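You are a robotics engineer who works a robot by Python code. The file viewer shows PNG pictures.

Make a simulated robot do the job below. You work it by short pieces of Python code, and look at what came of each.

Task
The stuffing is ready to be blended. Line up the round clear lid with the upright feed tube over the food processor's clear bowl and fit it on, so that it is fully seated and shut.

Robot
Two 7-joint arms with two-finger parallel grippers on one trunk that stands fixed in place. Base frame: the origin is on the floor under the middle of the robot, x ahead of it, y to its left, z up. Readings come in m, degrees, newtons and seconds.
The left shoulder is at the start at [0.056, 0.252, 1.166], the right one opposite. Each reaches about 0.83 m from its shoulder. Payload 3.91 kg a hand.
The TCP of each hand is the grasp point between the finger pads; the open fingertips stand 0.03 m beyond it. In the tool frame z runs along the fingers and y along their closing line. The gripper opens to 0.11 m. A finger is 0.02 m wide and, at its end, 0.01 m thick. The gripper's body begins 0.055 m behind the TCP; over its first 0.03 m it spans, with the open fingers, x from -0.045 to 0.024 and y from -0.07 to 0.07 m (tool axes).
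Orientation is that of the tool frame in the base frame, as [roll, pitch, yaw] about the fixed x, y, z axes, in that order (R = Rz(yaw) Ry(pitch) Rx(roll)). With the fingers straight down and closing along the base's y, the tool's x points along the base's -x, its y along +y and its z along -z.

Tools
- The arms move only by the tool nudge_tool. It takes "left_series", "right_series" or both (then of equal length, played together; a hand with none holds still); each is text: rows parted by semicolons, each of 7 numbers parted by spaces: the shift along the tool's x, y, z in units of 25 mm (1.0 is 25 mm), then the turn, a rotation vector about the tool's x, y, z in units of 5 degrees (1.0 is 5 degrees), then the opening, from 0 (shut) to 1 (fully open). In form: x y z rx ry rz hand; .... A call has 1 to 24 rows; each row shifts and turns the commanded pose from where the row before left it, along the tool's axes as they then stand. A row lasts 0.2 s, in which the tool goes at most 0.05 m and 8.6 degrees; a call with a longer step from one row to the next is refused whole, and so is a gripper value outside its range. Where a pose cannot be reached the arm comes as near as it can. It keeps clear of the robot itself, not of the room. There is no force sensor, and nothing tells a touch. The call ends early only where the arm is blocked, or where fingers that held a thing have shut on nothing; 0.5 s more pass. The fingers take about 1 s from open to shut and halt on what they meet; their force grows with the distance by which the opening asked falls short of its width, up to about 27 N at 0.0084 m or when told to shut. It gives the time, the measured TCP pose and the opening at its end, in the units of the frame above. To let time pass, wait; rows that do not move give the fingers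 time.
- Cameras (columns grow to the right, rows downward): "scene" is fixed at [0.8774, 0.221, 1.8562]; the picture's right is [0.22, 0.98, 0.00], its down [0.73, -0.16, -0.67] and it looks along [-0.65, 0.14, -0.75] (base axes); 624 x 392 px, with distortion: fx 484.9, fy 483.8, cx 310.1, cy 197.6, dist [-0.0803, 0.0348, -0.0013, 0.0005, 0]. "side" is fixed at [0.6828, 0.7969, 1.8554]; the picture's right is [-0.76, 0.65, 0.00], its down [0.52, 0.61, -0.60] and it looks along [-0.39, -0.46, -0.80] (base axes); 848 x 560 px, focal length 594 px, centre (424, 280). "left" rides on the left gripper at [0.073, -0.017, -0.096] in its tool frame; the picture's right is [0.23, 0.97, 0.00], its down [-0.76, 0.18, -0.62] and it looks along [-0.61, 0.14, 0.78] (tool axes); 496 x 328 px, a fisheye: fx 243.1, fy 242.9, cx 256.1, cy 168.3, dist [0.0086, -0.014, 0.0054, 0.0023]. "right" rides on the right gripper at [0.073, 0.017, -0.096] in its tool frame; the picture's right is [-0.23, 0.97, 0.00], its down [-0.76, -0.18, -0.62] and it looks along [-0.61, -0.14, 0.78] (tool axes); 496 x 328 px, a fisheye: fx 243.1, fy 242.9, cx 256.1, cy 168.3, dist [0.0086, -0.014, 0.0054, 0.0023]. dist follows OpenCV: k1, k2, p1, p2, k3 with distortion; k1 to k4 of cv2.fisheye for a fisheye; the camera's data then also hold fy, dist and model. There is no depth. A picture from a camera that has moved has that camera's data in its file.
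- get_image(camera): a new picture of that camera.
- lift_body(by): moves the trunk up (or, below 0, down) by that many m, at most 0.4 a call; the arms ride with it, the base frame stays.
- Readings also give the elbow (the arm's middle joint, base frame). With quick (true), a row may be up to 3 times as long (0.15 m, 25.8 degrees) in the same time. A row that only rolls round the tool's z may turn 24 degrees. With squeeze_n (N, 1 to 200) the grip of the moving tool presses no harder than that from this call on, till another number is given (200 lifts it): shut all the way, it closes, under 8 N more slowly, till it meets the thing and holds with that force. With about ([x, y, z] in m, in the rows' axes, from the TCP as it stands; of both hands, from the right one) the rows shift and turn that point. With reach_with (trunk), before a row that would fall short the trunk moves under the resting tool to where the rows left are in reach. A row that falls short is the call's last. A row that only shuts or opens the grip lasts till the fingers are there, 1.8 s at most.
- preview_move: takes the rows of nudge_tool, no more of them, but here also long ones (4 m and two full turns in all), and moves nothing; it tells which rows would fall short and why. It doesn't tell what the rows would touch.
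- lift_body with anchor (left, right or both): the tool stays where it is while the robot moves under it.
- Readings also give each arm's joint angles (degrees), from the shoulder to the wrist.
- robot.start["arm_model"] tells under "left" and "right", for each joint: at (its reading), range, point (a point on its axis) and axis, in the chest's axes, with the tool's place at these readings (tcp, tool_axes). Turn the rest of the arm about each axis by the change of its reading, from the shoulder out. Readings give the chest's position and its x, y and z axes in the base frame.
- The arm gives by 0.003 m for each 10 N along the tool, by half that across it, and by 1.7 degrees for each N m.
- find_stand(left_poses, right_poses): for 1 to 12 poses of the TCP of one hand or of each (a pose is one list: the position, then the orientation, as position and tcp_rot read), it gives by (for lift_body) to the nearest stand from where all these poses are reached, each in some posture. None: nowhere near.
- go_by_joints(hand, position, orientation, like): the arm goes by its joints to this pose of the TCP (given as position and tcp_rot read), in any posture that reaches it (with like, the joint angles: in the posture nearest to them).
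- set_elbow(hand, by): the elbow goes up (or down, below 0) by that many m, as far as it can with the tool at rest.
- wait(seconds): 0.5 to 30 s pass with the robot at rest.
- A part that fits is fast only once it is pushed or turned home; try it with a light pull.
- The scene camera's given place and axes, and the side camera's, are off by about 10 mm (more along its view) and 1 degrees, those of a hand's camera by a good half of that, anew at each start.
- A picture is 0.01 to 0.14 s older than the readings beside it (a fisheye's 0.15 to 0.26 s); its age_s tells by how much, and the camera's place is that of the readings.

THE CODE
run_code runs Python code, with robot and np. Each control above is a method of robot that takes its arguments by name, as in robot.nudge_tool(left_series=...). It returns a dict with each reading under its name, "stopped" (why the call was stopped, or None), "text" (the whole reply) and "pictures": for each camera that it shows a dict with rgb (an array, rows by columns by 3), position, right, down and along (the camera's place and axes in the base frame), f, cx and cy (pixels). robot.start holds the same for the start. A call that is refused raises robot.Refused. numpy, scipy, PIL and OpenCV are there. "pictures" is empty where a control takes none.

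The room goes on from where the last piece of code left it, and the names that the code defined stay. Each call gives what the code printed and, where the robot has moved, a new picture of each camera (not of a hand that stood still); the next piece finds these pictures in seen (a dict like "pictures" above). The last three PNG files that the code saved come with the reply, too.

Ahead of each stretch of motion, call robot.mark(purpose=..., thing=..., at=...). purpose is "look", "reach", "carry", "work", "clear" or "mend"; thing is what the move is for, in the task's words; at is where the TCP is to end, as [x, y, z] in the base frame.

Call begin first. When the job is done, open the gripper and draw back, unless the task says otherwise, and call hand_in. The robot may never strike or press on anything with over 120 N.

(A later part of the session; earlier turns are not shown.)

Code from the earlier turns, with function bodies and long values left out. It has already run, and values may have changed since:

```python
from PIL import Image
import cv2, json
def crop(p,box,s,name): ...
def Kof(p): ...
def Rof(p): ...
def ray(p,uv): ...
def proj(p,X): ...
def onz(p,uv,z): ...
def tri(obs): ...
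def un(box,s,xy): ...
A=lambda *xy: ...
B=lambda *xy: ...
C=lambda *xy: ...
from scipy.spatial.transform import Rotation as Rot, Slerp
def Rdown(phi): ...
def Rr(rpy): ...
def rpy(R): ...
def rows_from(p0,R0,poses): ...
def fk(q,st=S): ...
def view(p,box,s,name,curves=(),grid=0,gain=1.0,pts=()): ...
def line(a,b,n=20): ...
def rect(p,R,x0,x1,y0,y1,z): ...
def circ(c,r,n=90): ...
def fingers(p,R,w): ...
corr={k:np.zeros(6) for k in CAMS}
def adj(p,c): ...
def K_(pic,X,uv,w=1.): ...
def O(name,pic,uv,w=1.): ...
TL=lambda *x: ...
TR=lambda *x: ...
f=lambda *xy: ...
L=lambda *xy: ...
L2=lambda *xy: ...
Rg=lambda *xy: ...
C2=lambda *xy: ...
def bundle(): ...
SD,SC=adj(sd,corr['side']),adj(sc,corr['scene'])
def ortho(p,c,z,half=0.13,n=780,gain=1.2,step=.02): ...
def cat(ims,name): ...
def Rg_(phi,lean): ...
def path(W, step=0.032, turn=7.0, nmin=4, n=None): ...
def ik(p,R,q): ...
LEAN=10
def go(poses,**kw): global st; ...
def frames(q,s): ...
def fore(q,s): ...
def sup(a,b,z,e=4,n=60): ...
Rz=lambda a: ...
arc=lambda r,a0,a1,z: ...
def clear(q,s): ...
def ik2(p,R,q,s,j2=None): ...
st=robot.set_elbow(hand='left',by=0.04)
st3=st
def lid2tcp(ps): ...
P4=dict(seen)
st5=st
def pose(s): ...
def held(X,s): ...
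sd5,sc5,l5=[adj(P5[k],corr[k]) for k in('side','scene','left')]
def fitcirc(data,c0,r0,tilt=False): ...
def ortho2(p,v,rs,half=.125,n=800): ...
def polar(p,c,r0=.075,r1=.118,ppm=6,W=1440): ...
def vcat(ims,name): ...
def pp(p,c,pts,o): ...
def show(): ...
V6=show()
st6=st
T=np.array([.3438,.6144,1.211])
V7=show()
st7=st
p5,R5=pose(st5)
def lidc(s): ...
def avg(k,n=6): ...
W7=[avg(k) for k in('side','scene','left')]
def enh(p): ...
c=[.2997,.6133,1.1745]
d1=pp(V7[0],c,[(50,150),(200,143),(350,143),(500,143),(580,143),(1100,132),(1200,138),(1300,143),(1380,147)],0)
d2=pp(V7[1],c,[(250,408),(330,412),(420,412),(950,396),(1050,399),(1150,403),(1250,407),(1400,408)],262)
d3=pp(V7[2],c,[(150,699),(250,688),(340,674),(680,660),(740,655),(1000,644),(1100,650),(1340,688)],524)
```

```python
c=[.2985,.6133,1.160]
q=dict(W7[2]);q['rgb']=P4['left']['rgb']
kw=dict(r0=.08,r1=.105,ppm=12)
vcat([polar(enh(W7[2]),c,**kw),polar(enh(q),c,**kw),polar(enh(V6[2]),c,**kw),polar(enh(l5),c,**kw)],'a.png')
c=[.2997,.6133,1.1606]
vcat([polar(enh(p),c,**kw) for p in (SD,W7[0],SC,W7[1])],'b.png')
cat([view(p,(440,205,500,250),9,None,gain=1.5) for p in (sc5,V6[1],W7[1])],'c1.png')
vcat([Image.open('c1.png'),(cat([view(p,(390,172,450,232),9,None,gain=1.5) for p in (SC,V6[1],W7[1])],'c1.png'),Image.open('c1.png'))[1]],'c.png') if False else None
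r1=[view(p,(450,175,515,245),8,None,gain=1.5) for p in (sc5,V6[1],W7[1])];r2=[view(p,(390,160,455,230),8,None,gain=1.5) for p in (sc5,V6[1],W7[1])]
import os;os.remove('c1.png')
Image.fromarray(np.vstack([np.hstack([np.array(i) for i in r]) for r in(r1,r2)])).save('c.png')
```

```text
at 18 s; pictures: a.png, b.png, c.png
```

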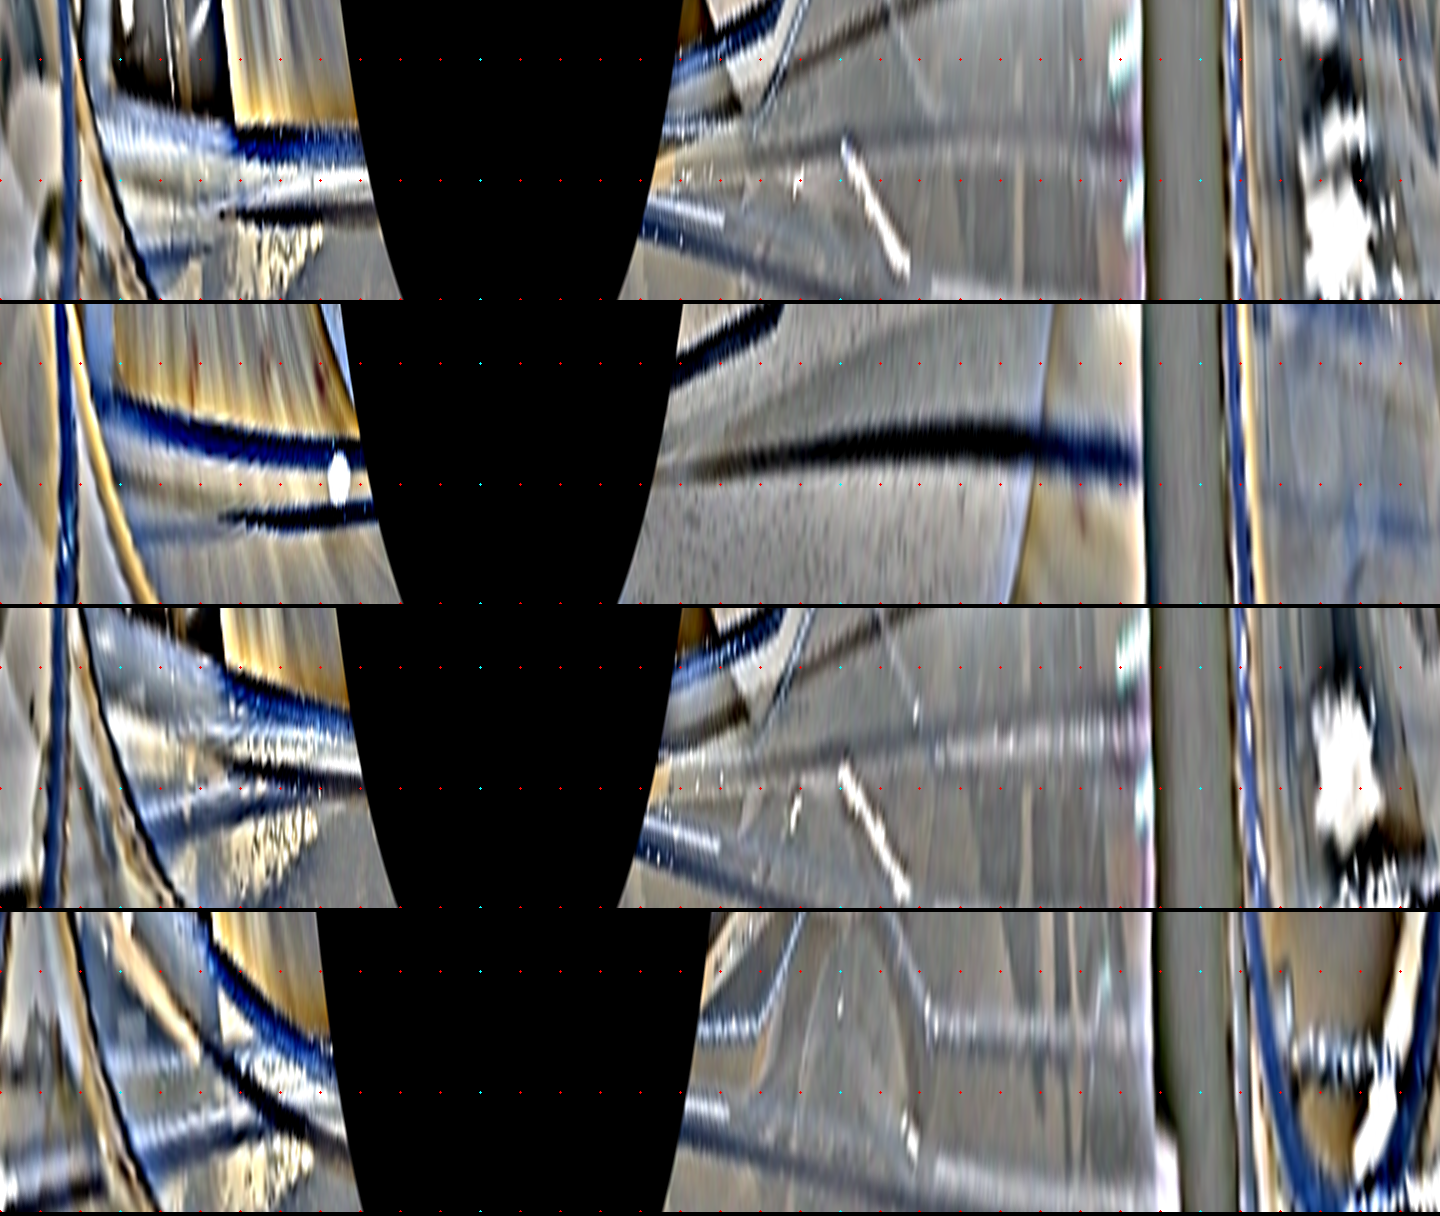

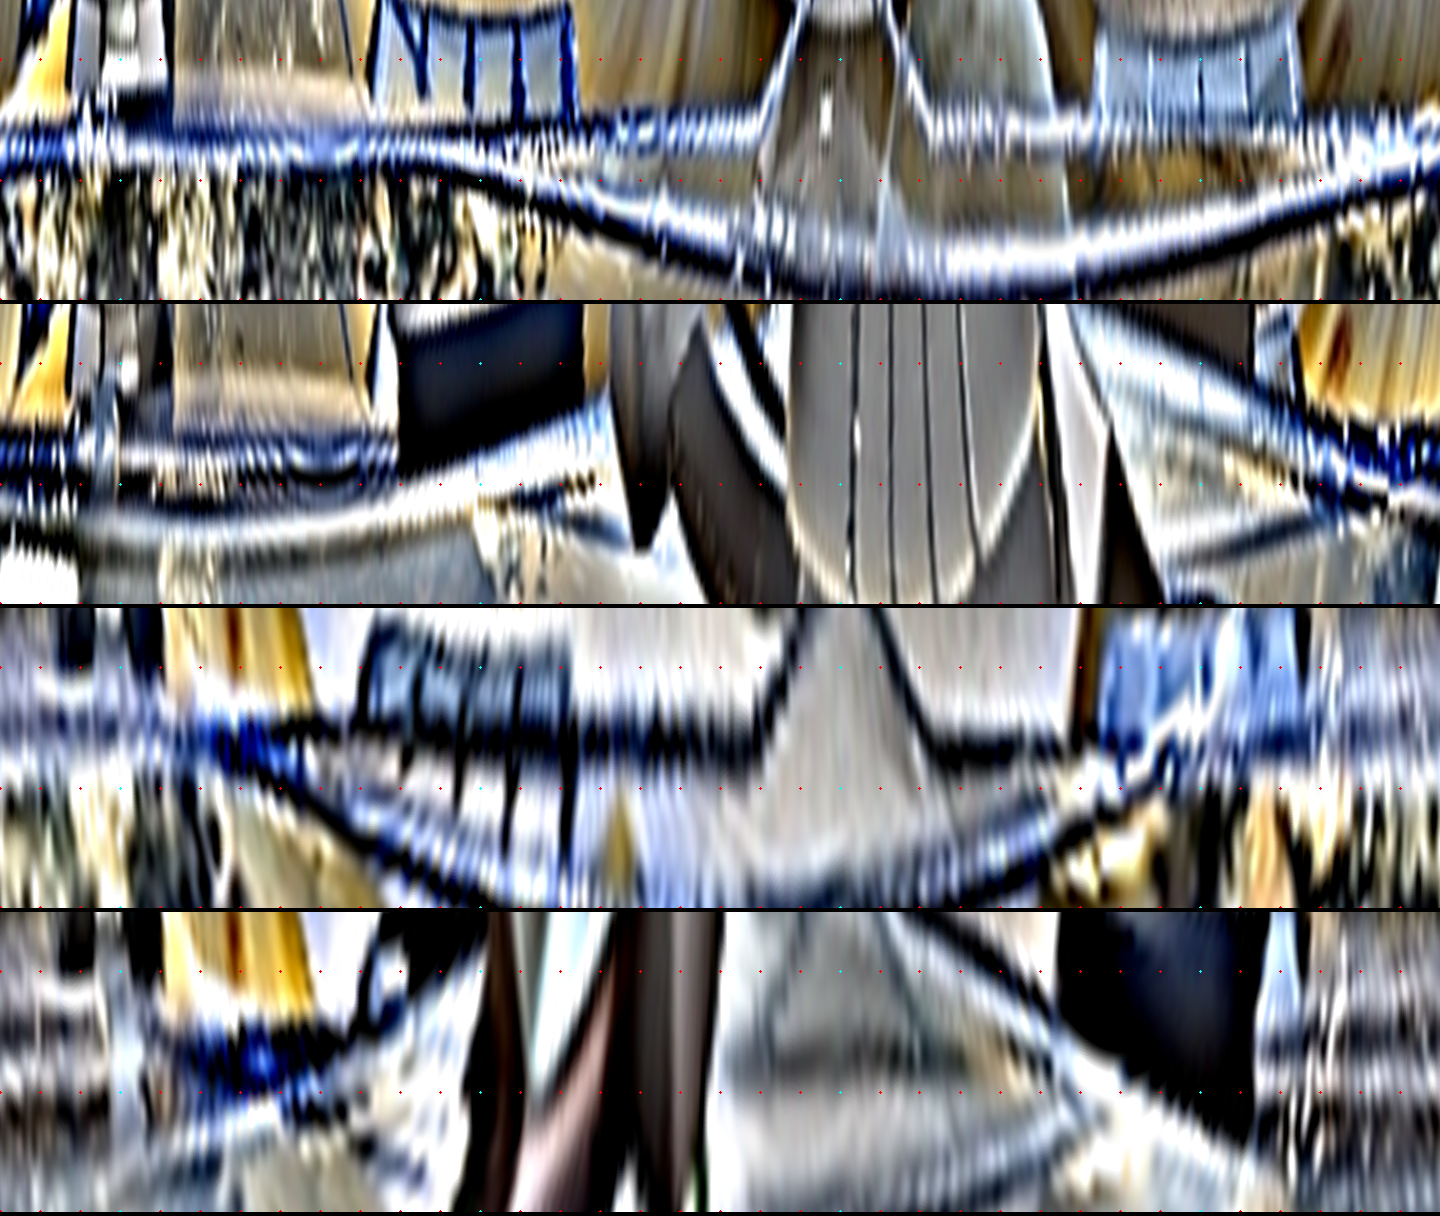

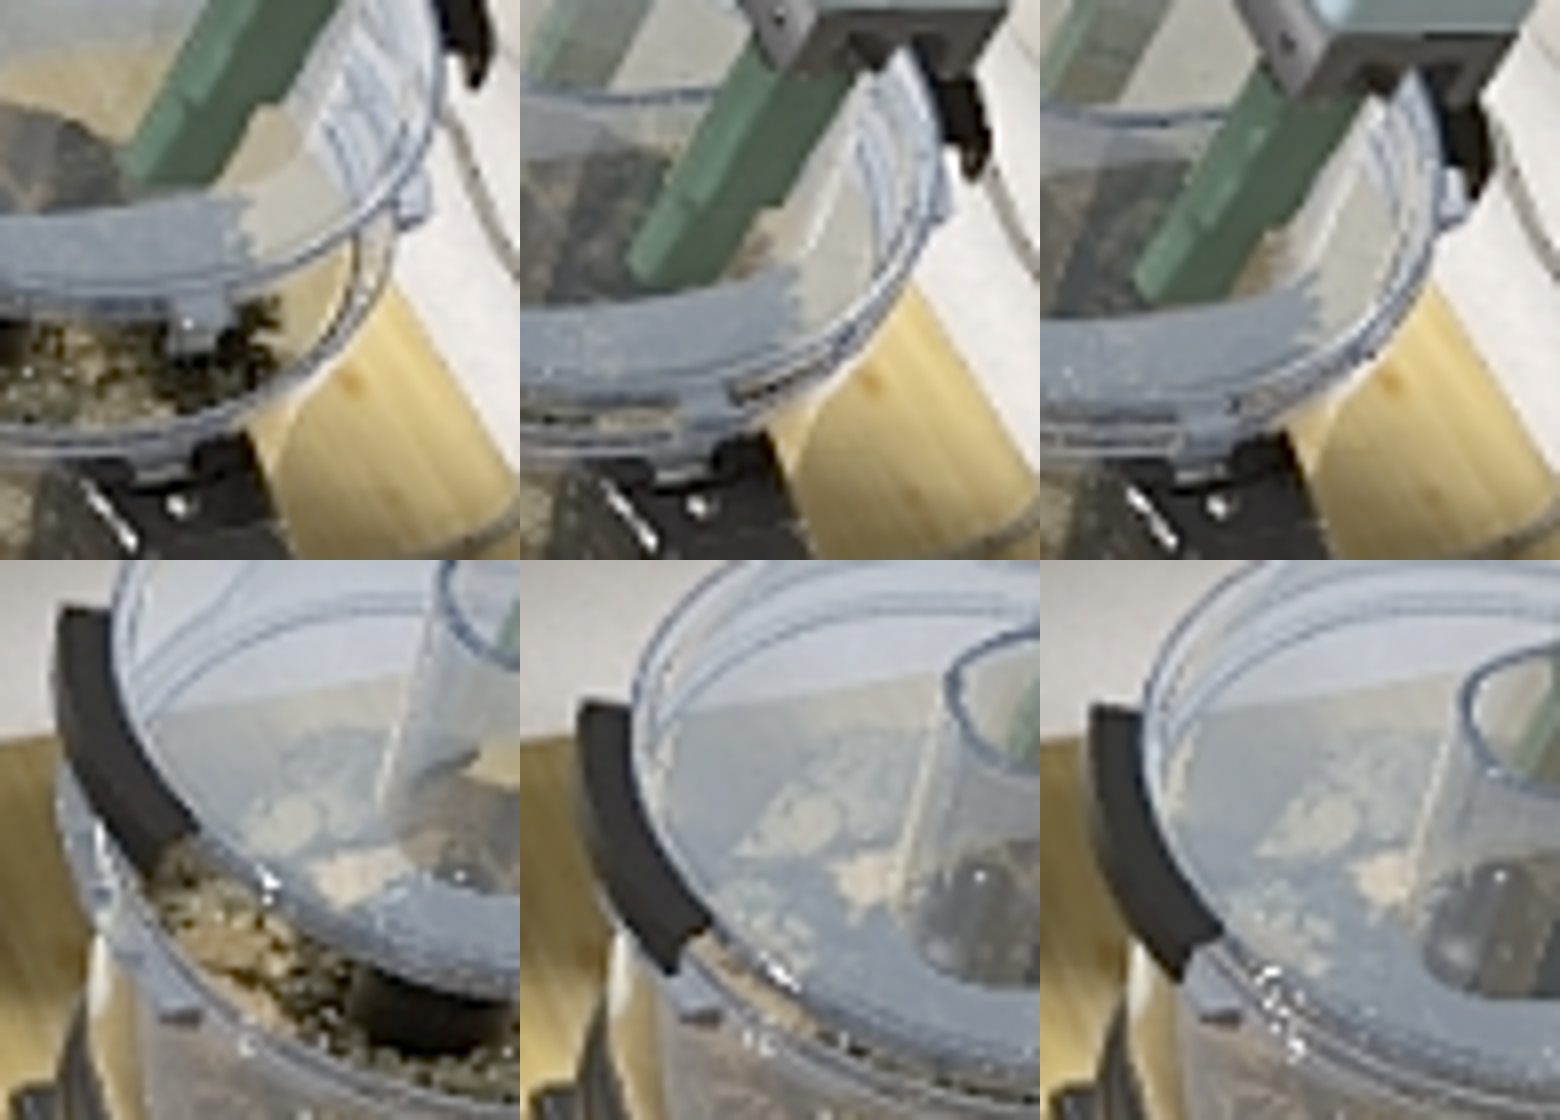

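```python
robot.mark(purpose='work',thing='clear lid: centre and level it on the bowl',at=[.345,.6144,1.212])
Ry=lambda a:Rot.from_euler('y',a,degrees=True).as_matrix()
Rn=Ry(-.3)@Rg_(449,9.2)
go([(np.array([.3440,.6144,1.218]),Rg_(449,9.8),0),(np.array([.3446,.6144,1.223]),Rn,0),(np.array([.3452,.6144,1.2245]),Rn,0)]);
V8=[avg(k,3) for k in('side','scene','left')];st8=st;print(lidc(st))
vcat([polar(p,[.2997,.6133,1.1755]) for p in V8],'a.png')
vcat([polar(enh(p),[.2985,.6133,1.160],**kw) for p in (V8[2],W7[2])],'b.png')
view(V8[2],(50,0,400,230),4,'c.png')
```

```text
time: 18.9
left_position: [0.345, 0.6141, 1.2258]
left_tcp_rot: [179.8, 9.3, 88.9]
left_gripper_width: 0.0518
left_joint angles: [29.0, 128.1, -12.6, 74.3, -43.2, 98.0, 69.9]
left_elbow: [0.0682, 0.5218, 1.3679]
right_position: [0.3656, 0.0048, 1.3437]
right_tcp_rot: [180.0, 0.1, -180.0]
right_gripper_width: 0.1101
right_joint angles: [153.9, 6.3, -74.8, 74.9, -52.9, 115.2, -97.4]
right_elbow: [0.3095, -0.2621, 1.3858]
left joints allow a turn about the tool's z of: [250.0, -120.0]
trunk travel left (down, up): [-0.427, 0.087]
chest position: [0.0385, -0.0, 1.1737]
chest axes: [[0.9146, 0.0, -0.4044], [0.0, 1.0, -0.0001], [0.4044, 0.0001, 0.9146]]
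err mm [-0.2 -0.3  1.3] deg [-0.1034  0.1045 -0.0681]
[0.3009 0.6128 1.1763]
at 19 s; pictures: scene, side, a.png, b.png, c.png
```

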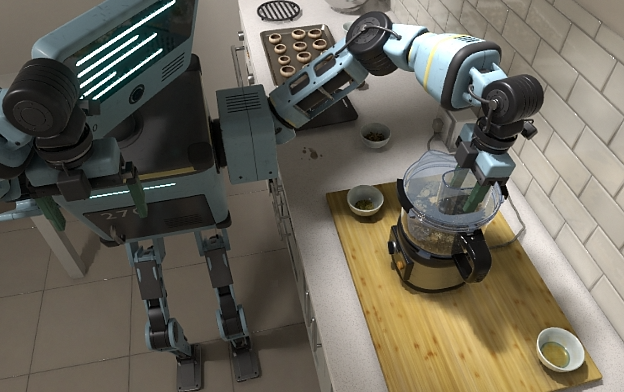

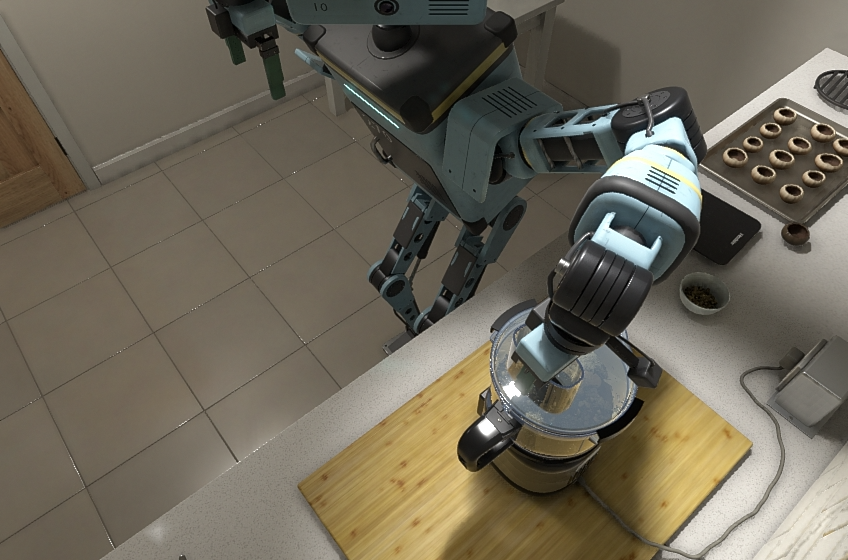

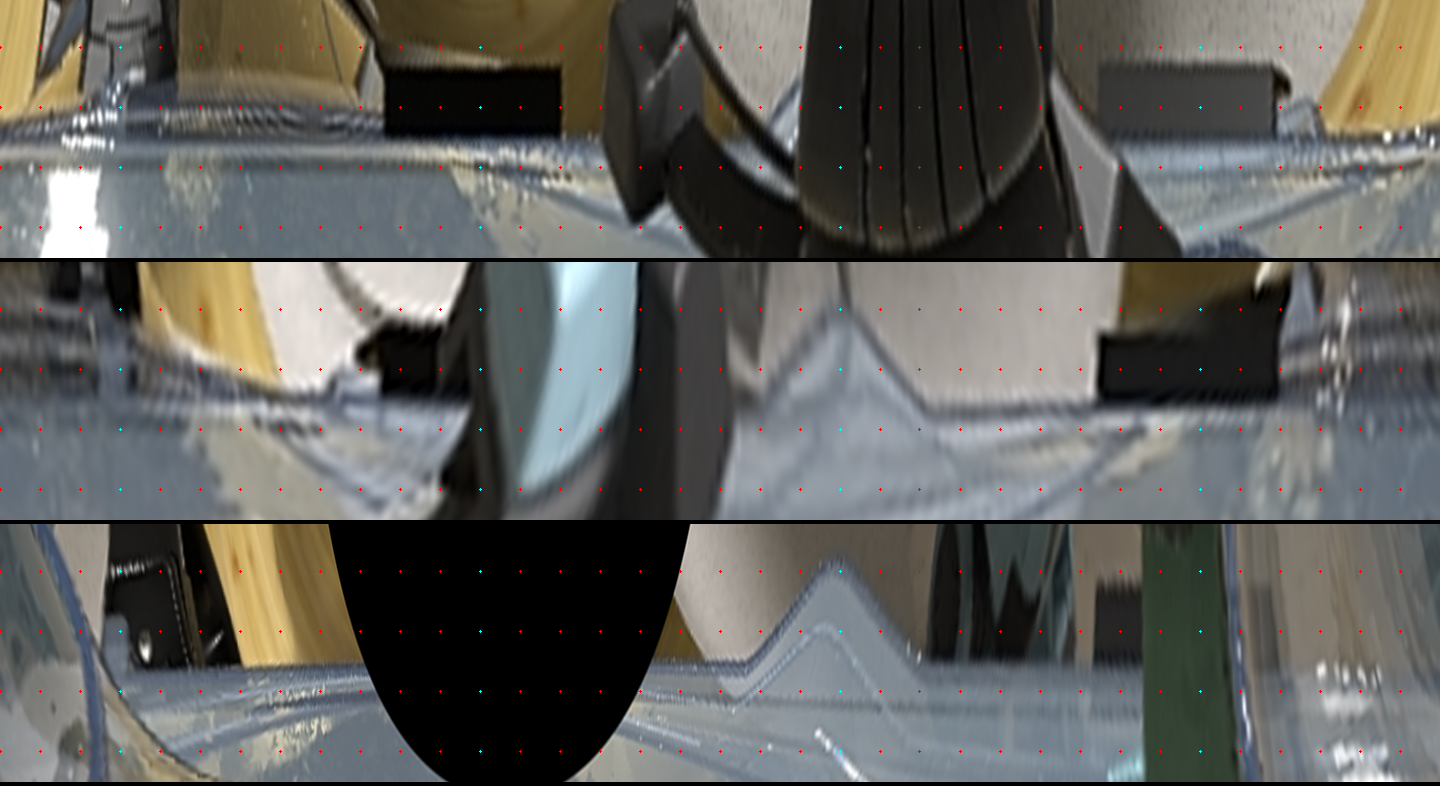

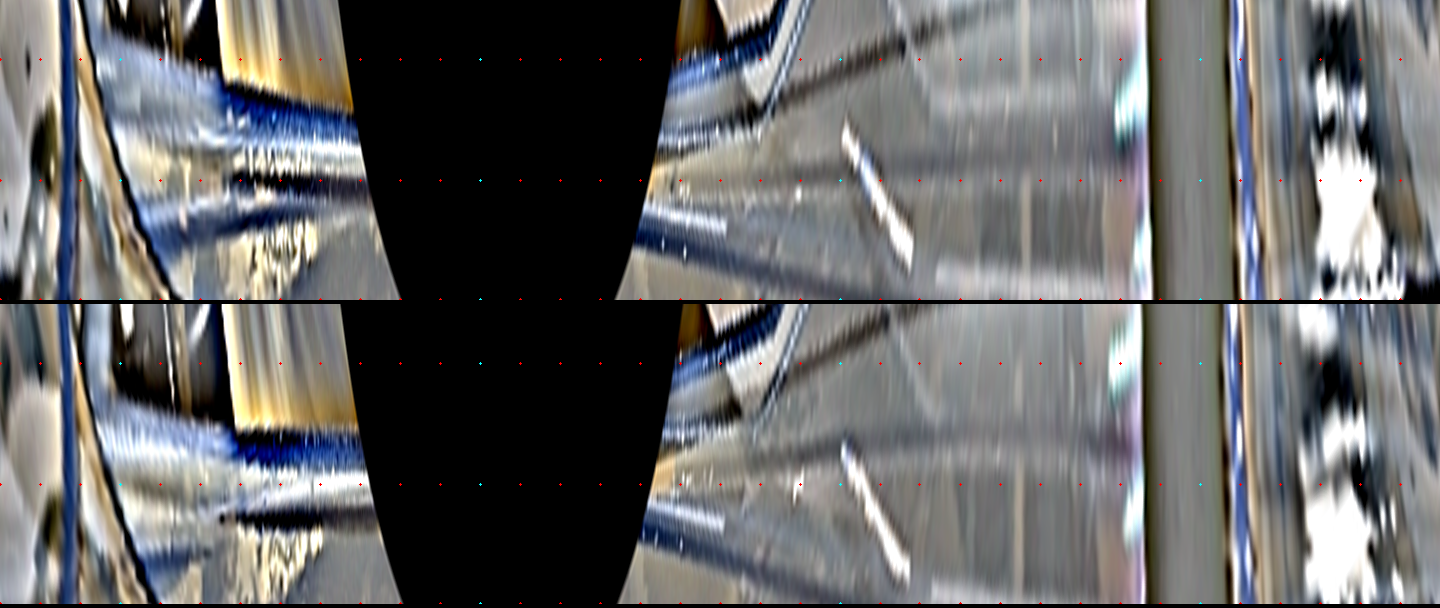

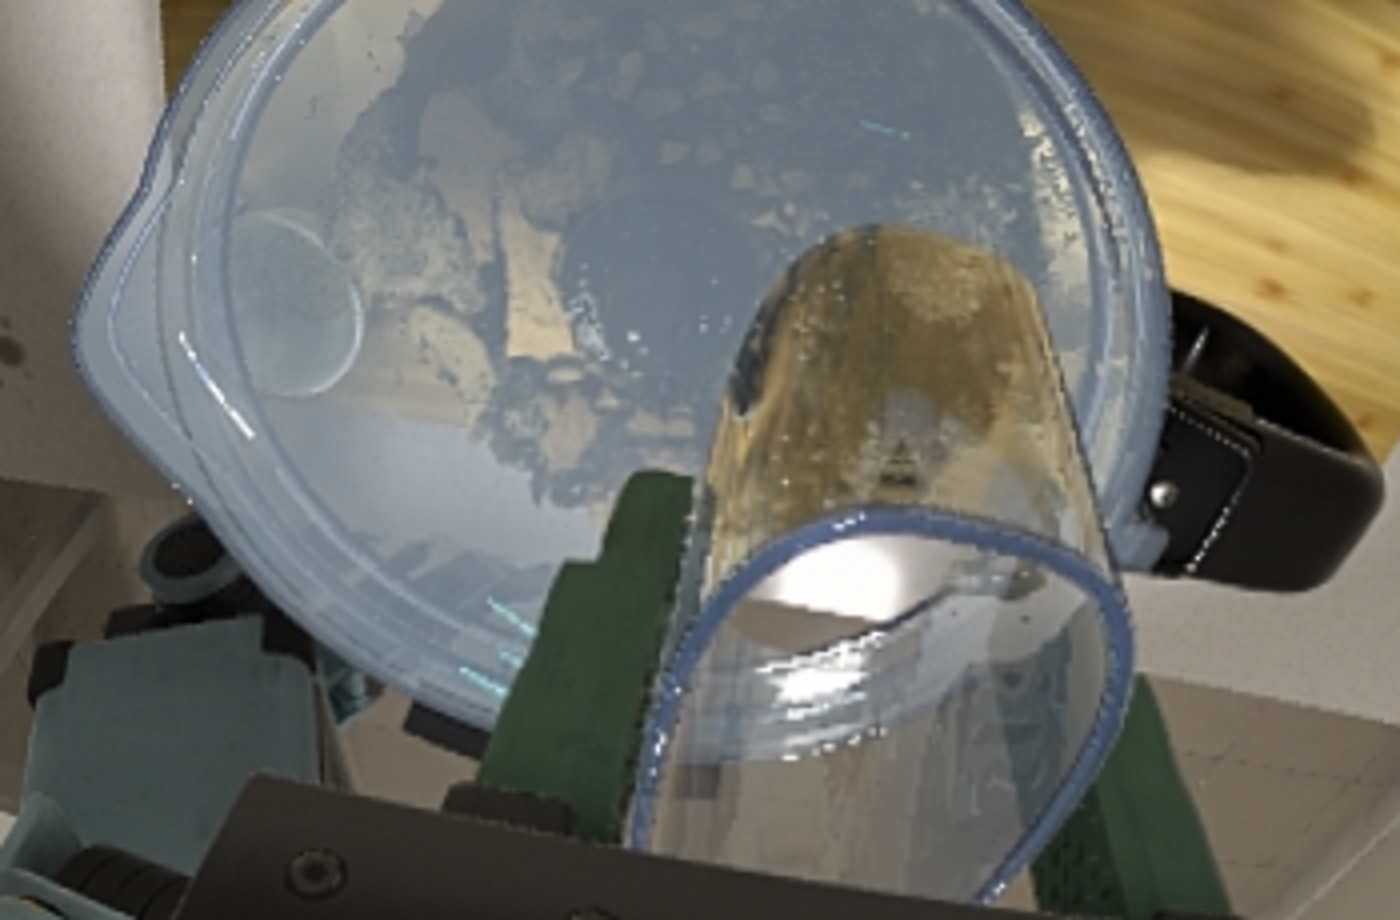

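```python
robot.mark(purpose='work',thing='clear lid: press it home on the bowl',at=[.345,.6144,1.211])
go([(np.array([.3452,.6146,z]),Rn,0) for z in(1.2225,1.2205,1.2185,1.217)]);
V9=[avg(k,3) for k in('side','scene','left')];st9=st;print(lidc(st))
vcat([polar(p,[.2997,.6133,lidc(st)[2]]) for p in V9],'a.png')
vcat([polar(enh(p),[.2985,.6133,1.160],**kw) for p in (V9[2],V8[2],W7[2])],'b.png')
view(V9[2],(50,0,400,230),4,'c.png')
```

```text
time: 19.9
left_position: [0.3458, 0.6145, 1.2196]
left_tcp_rot: [-179.9, 9.2, 89.0]
left_gripper_width: 0.0518
left_joint angles: [28.9, 127.8, -12.9, 74.7, -43.5, 97.5, 70.0]
left_elbow: [0.0681, 0.5198, 1.3661]
right_position: [0.3656, 0.0045, 1.3435]
right_tcp_rot: [180.0, 0.1, -180.0]
right_gripper_width: 0.1101
right_joint angles: [153.8, 6.3, -74.8, 74.9, -52.9, 115.2, -97.4]
right_elbow: [0.3095, -0.2621, 1.3858]
left joints allow a turn about the tool's z of: [250.0, -120.0]
trunk travel left (down, up): [-0.427, 0.087]
chest position: [0.0384, -0.0003, 1.1738]
chest axes: [[0.9147, 0.0001, -0.4041], [0.0, 1.0, 0.0002], [0.4041, -0.0002, 0.9147]]
err mm [ 0.6 -0.1  2.6] deg [ 0.0018  0.3987 -0.016 ]
[0.3014 0.6133 1.1703]
at 20 s; pictures: scene, left, side, a.png, b.png, c.png
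```

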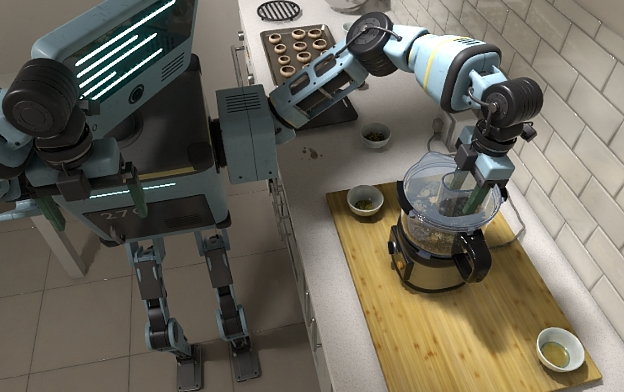

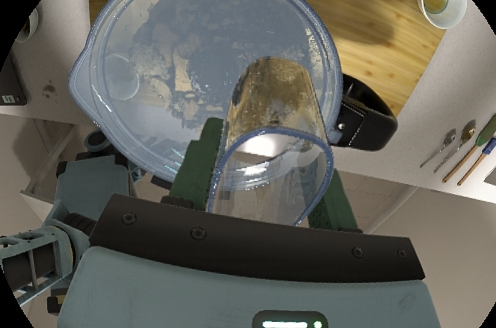

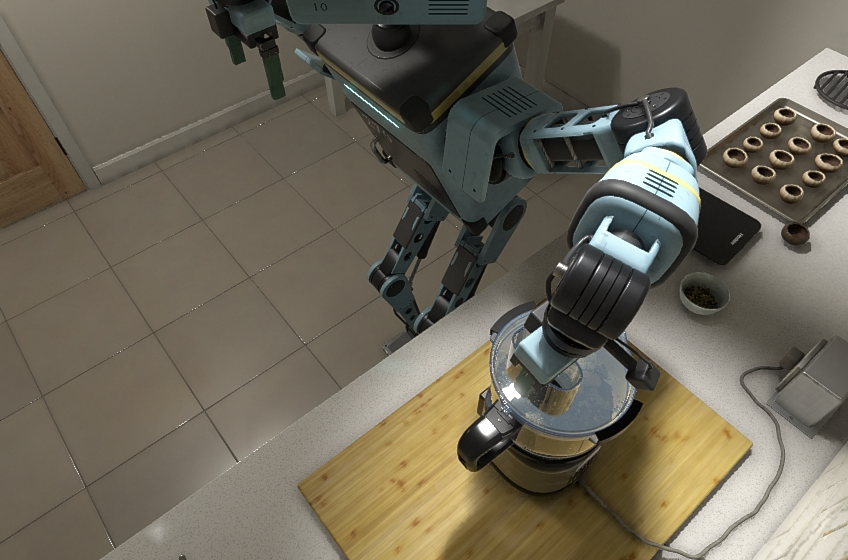

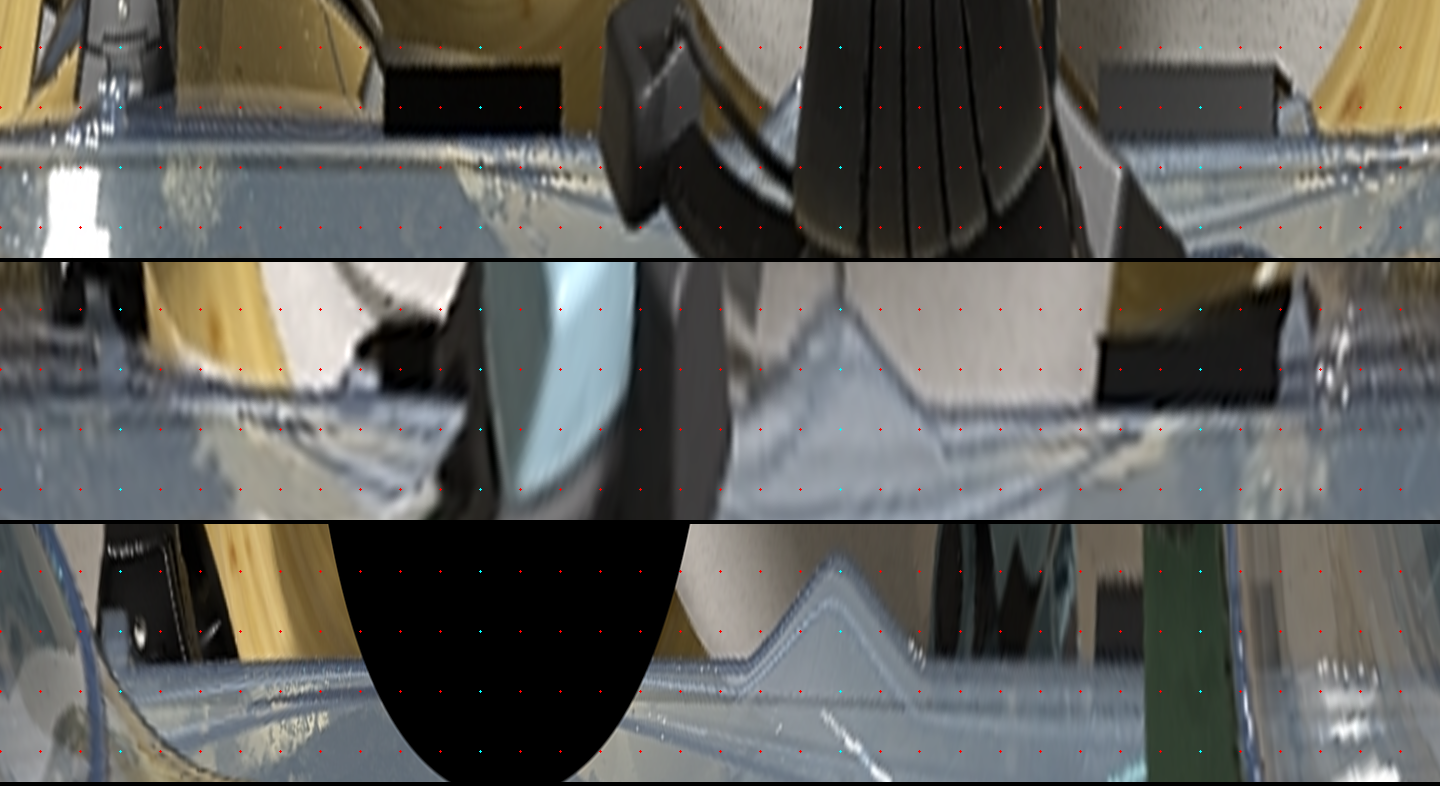

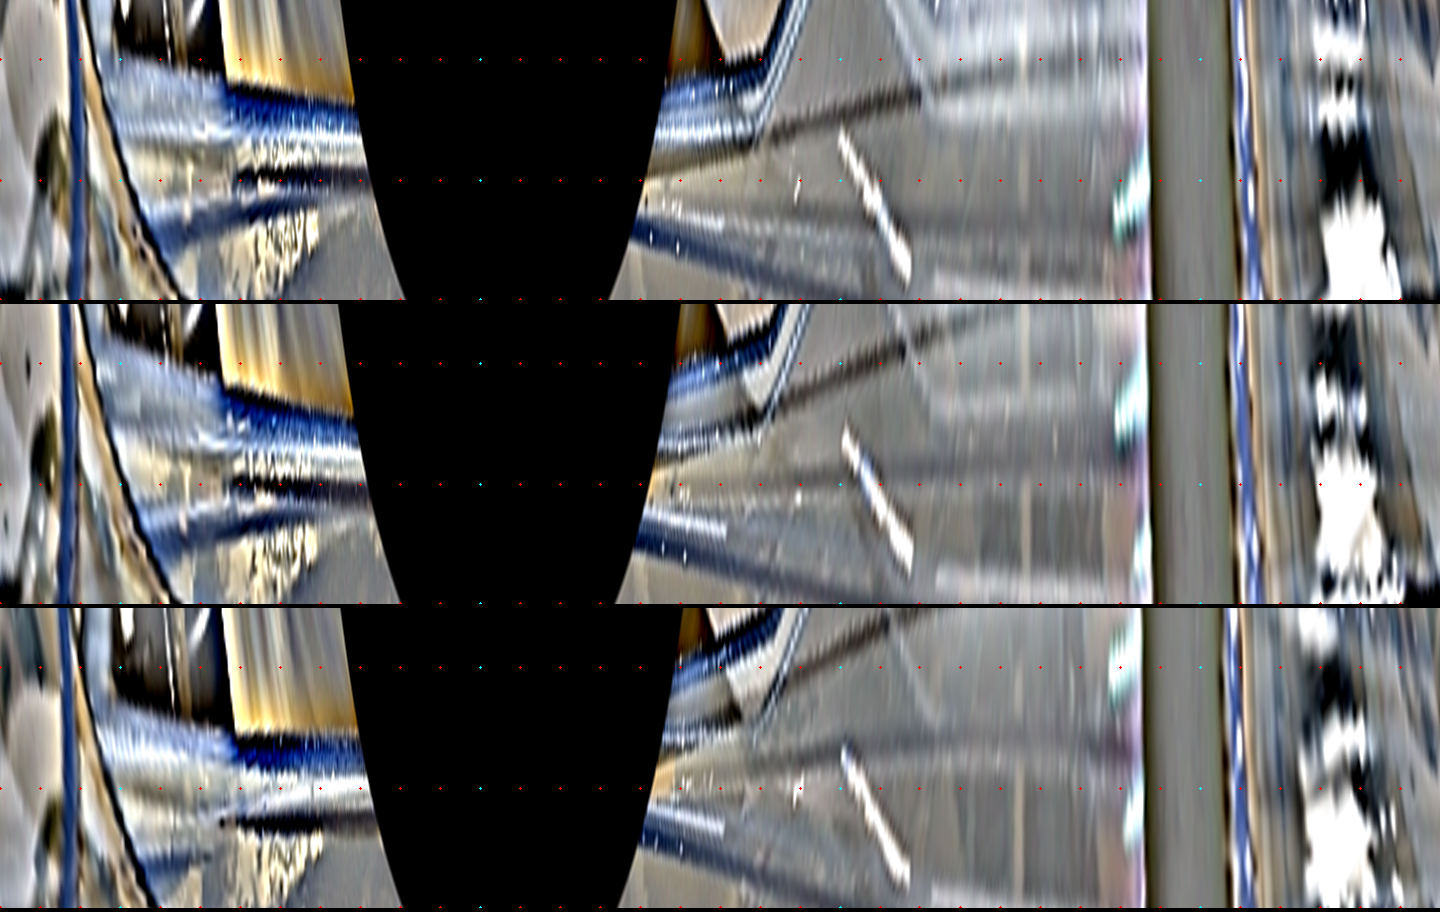

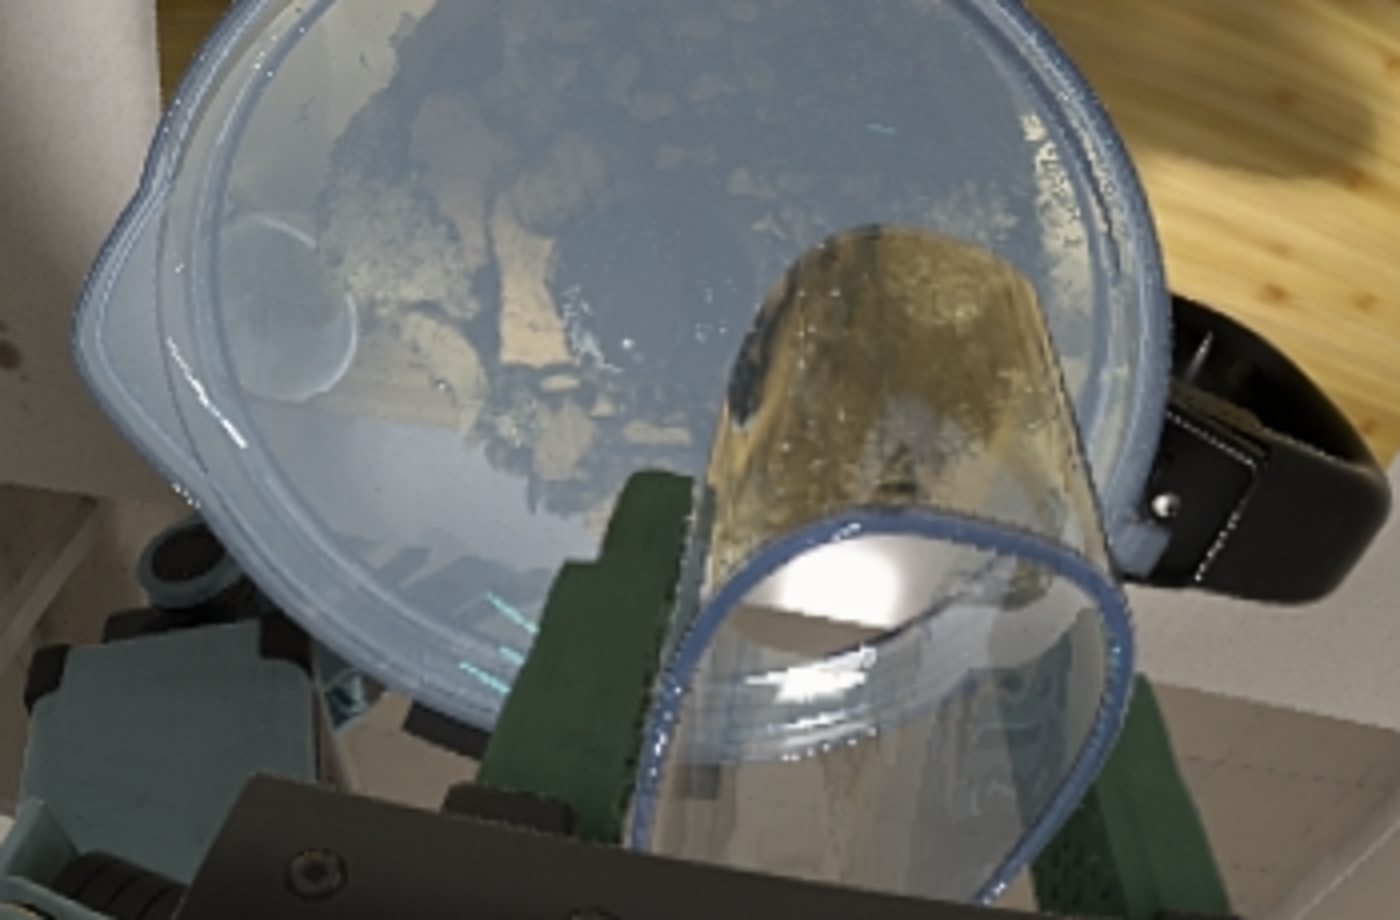

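```python
go([(np.array([.3448,.6146,z]),Rn,0) for z in(1.215,1.2125,1.210,1.2075)]);
def look():
    V=[avg(k,3) for k in('side','scene','left')];print(lidc(st))
    vcat([polar(p,[.2997,.6133,lidc(st)[2]]) for p in V],'a.png')
    view(V[1],(380,130,530,280),7,'b.png',gain=1.3)
    view(V[2],(50,0,400,230),4,'c.png');return V
V10=look();st10=st
```

```text
time: 21.0
left_position: [0.3461, 0.6145, 1.2192]
left_tcp_rot: [-179.6, 9.2, 89.1]
left_gripper_width: 0.0518
left_joint angles: [28.2, 127.8, -12.6, 74.2, -43.4, 97.8, 69.8]
left_elbow: [0.0699, 0.5208, 1.3661]
right_position: [0.3653, 0.0026, 1.3425]
right_tcp_rot: [179.9, 0.1, -180.0]
right_gripper_width: 0.1101
right_joint angles: [153.8, 6.4, -74.9, 74.9, -52.9, 115.2, -97.3]
right_elbow: [0.3095, -0.2621, 1.3858]
left joints allow a turn about the tool's z of: [250.0, -120.0]
trunk travel left (down, up): [-0.427, 0.087]
chest position: [0.0371, -0.0004, 1.1744]
chest axes: [[0.915, 0.0004, -0.4036], [0.0, 1.0, 0.0009], [0.4036, -0.0009, 0.915]]
err mm [ 1.3 -0.1 11.7] deg [0.0065 0.6948 0.0361]
[0.3015 0.6132 1.1702]
at 21 s; pictures: scene, side, a.png, b.png, c.png
```

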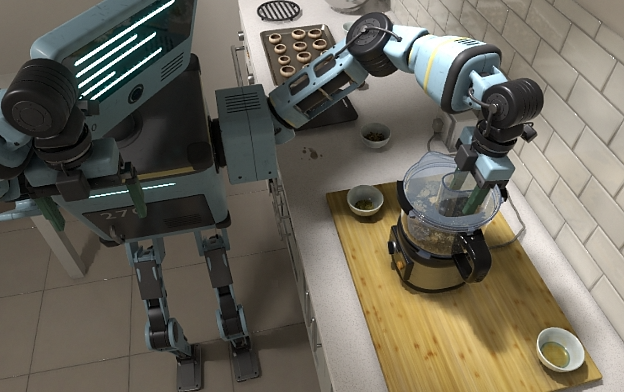

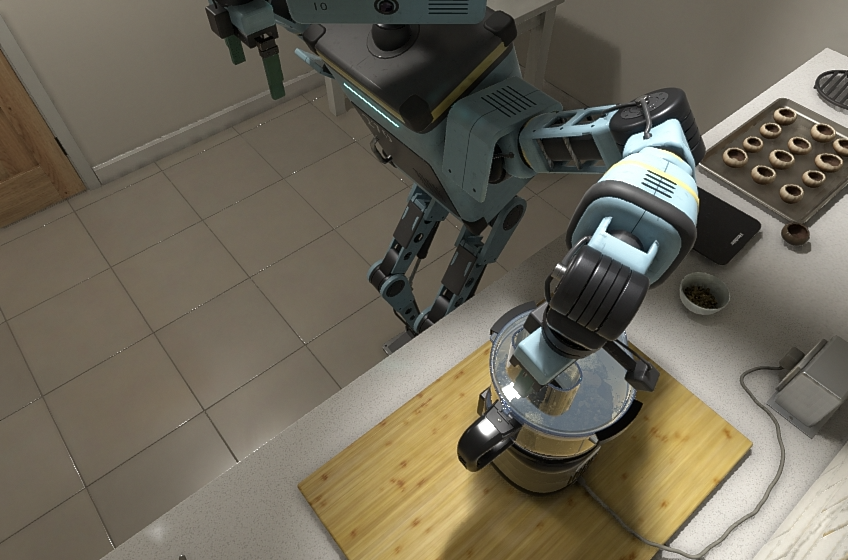

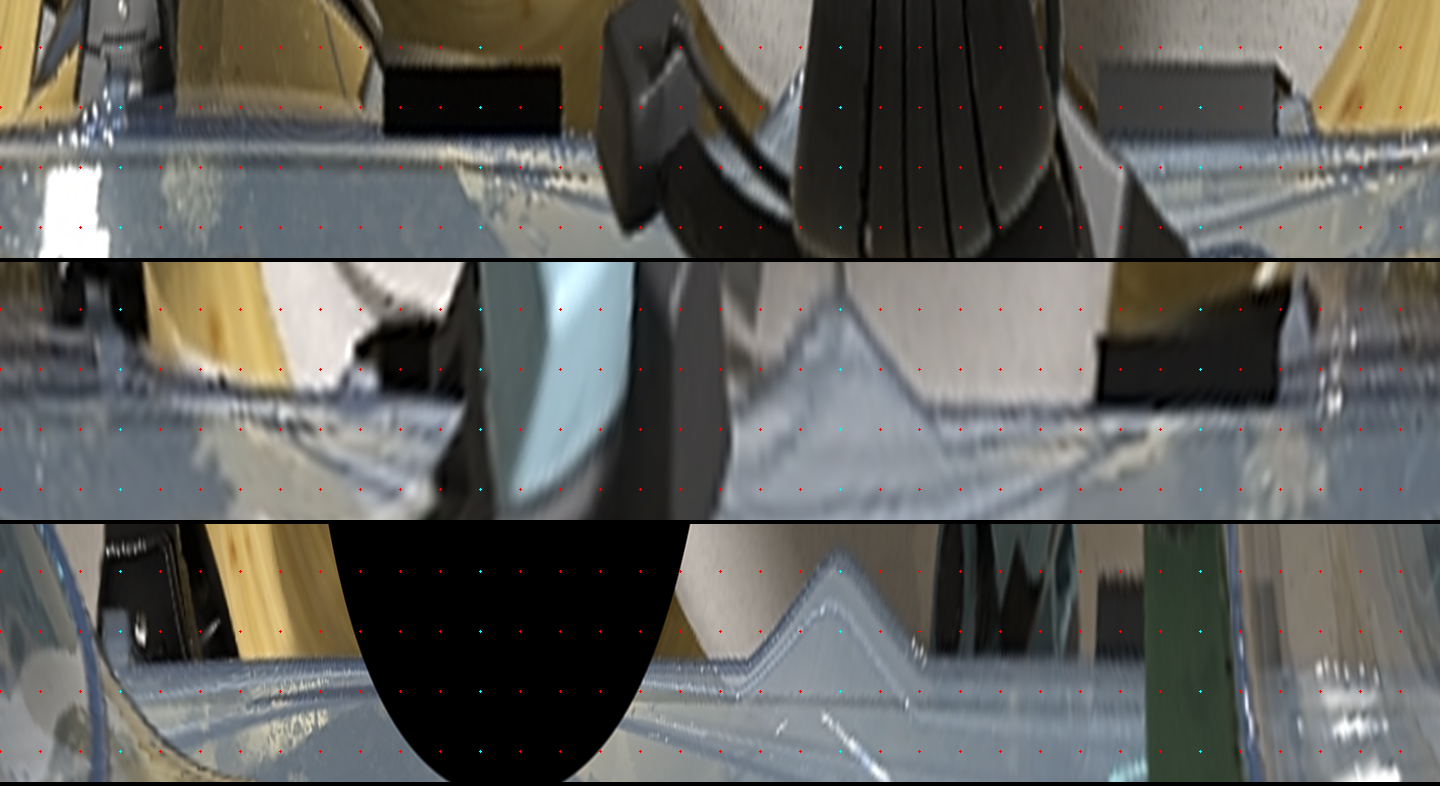

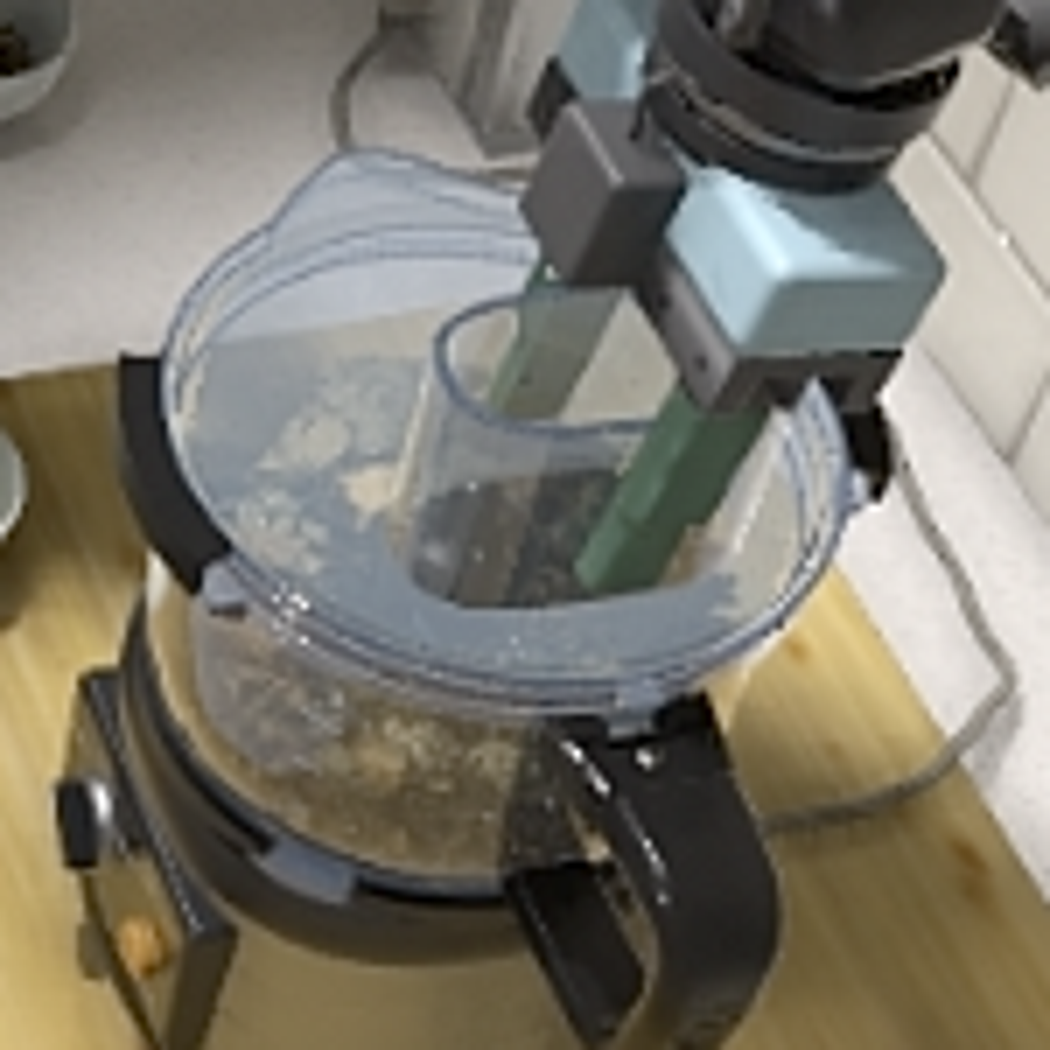

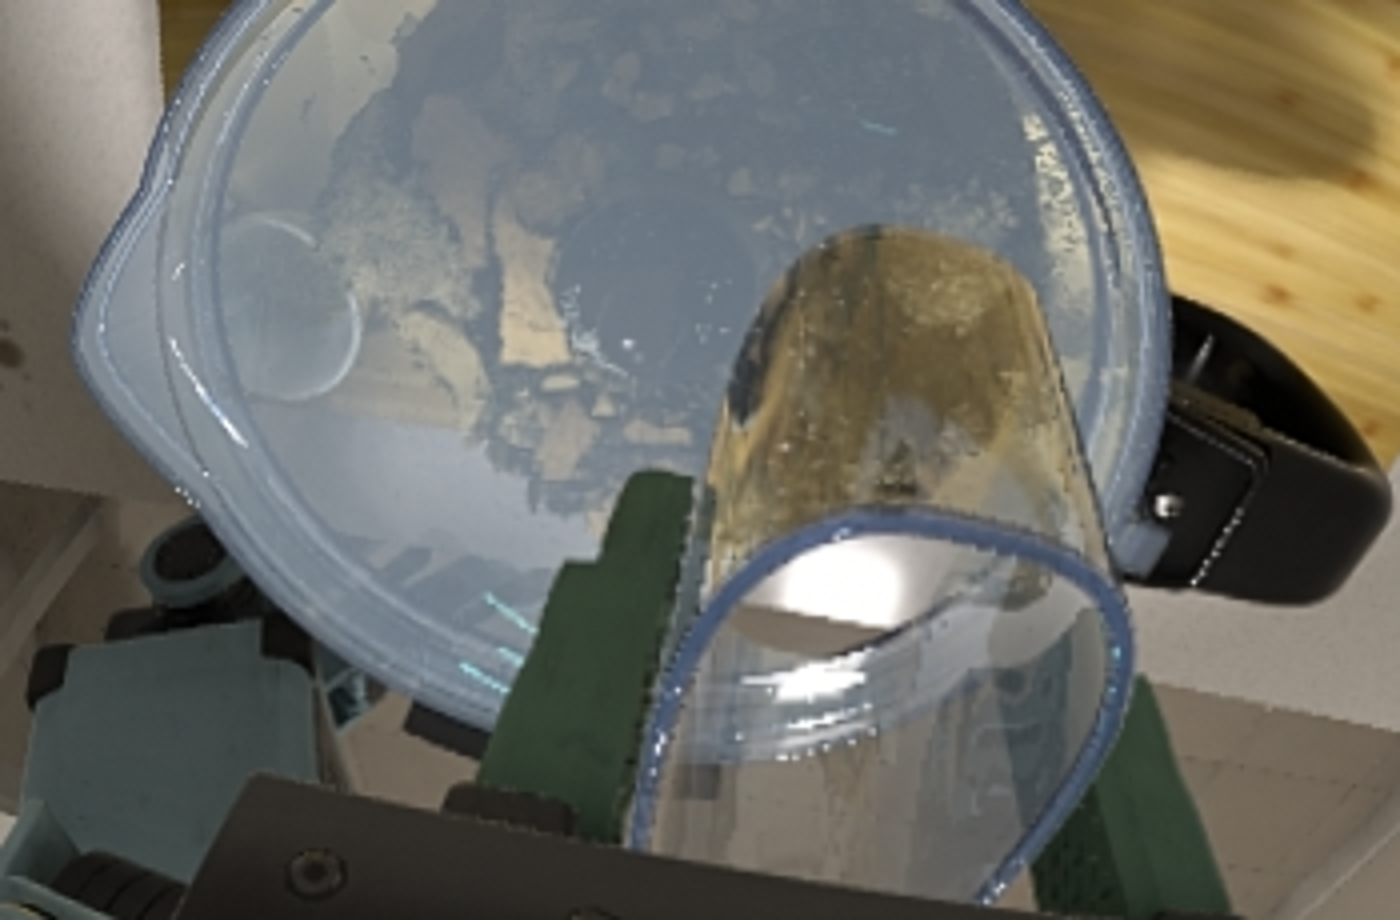

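```python
go([(np.array([.3446,.6146,z]),Rn,0) for z in(1.2055,1.2035,1.2015)]);
V11=look();st11=st
```

```text
time: 21.8
left_position: [0.3463, 0.6139, 1.218]
left_tcp_rot: [-179.3, 8.9, 89.4]
left_gripper_width: 0.0519
left_joint angles: [28.3, 127.8, -13.0, 74.8, -43.7, 97.5, 70.2]
left_elbow: [0.0699, 0.5208, 1.3661]
right_position: [0.3651, 0.0034, 1.3432]
right_tcp_rot: [179.9, 0.0, -180.0]
right_gripper_width: 0.1101
right_joint angles: [153.8, 6.4, -74.8, 74.9, -52.9, 115.2, -97.3]
right_elbow: [0.3069, -0.2589, 1.3851]
left joints allow a turn about the tool's z of: [250.0, -120.0]
trunk travel left (down, up): [-0.427, 0.087]
chest position: [0.0371, -0.0008, 1.1743]
chest axes: [[0.9149, 0.0005, -0.4038], [0.0, 1.0, 0.0013], [0.4038, -0.0012, 0.9149]]
err mm [ 1.7 -0.7 16.5] deg [0.3089 0.987  0.2907]
[0.3014 0.6127 1.1692]
at 22 s; pictures: scene, side, a.png, b.png, c.png
```

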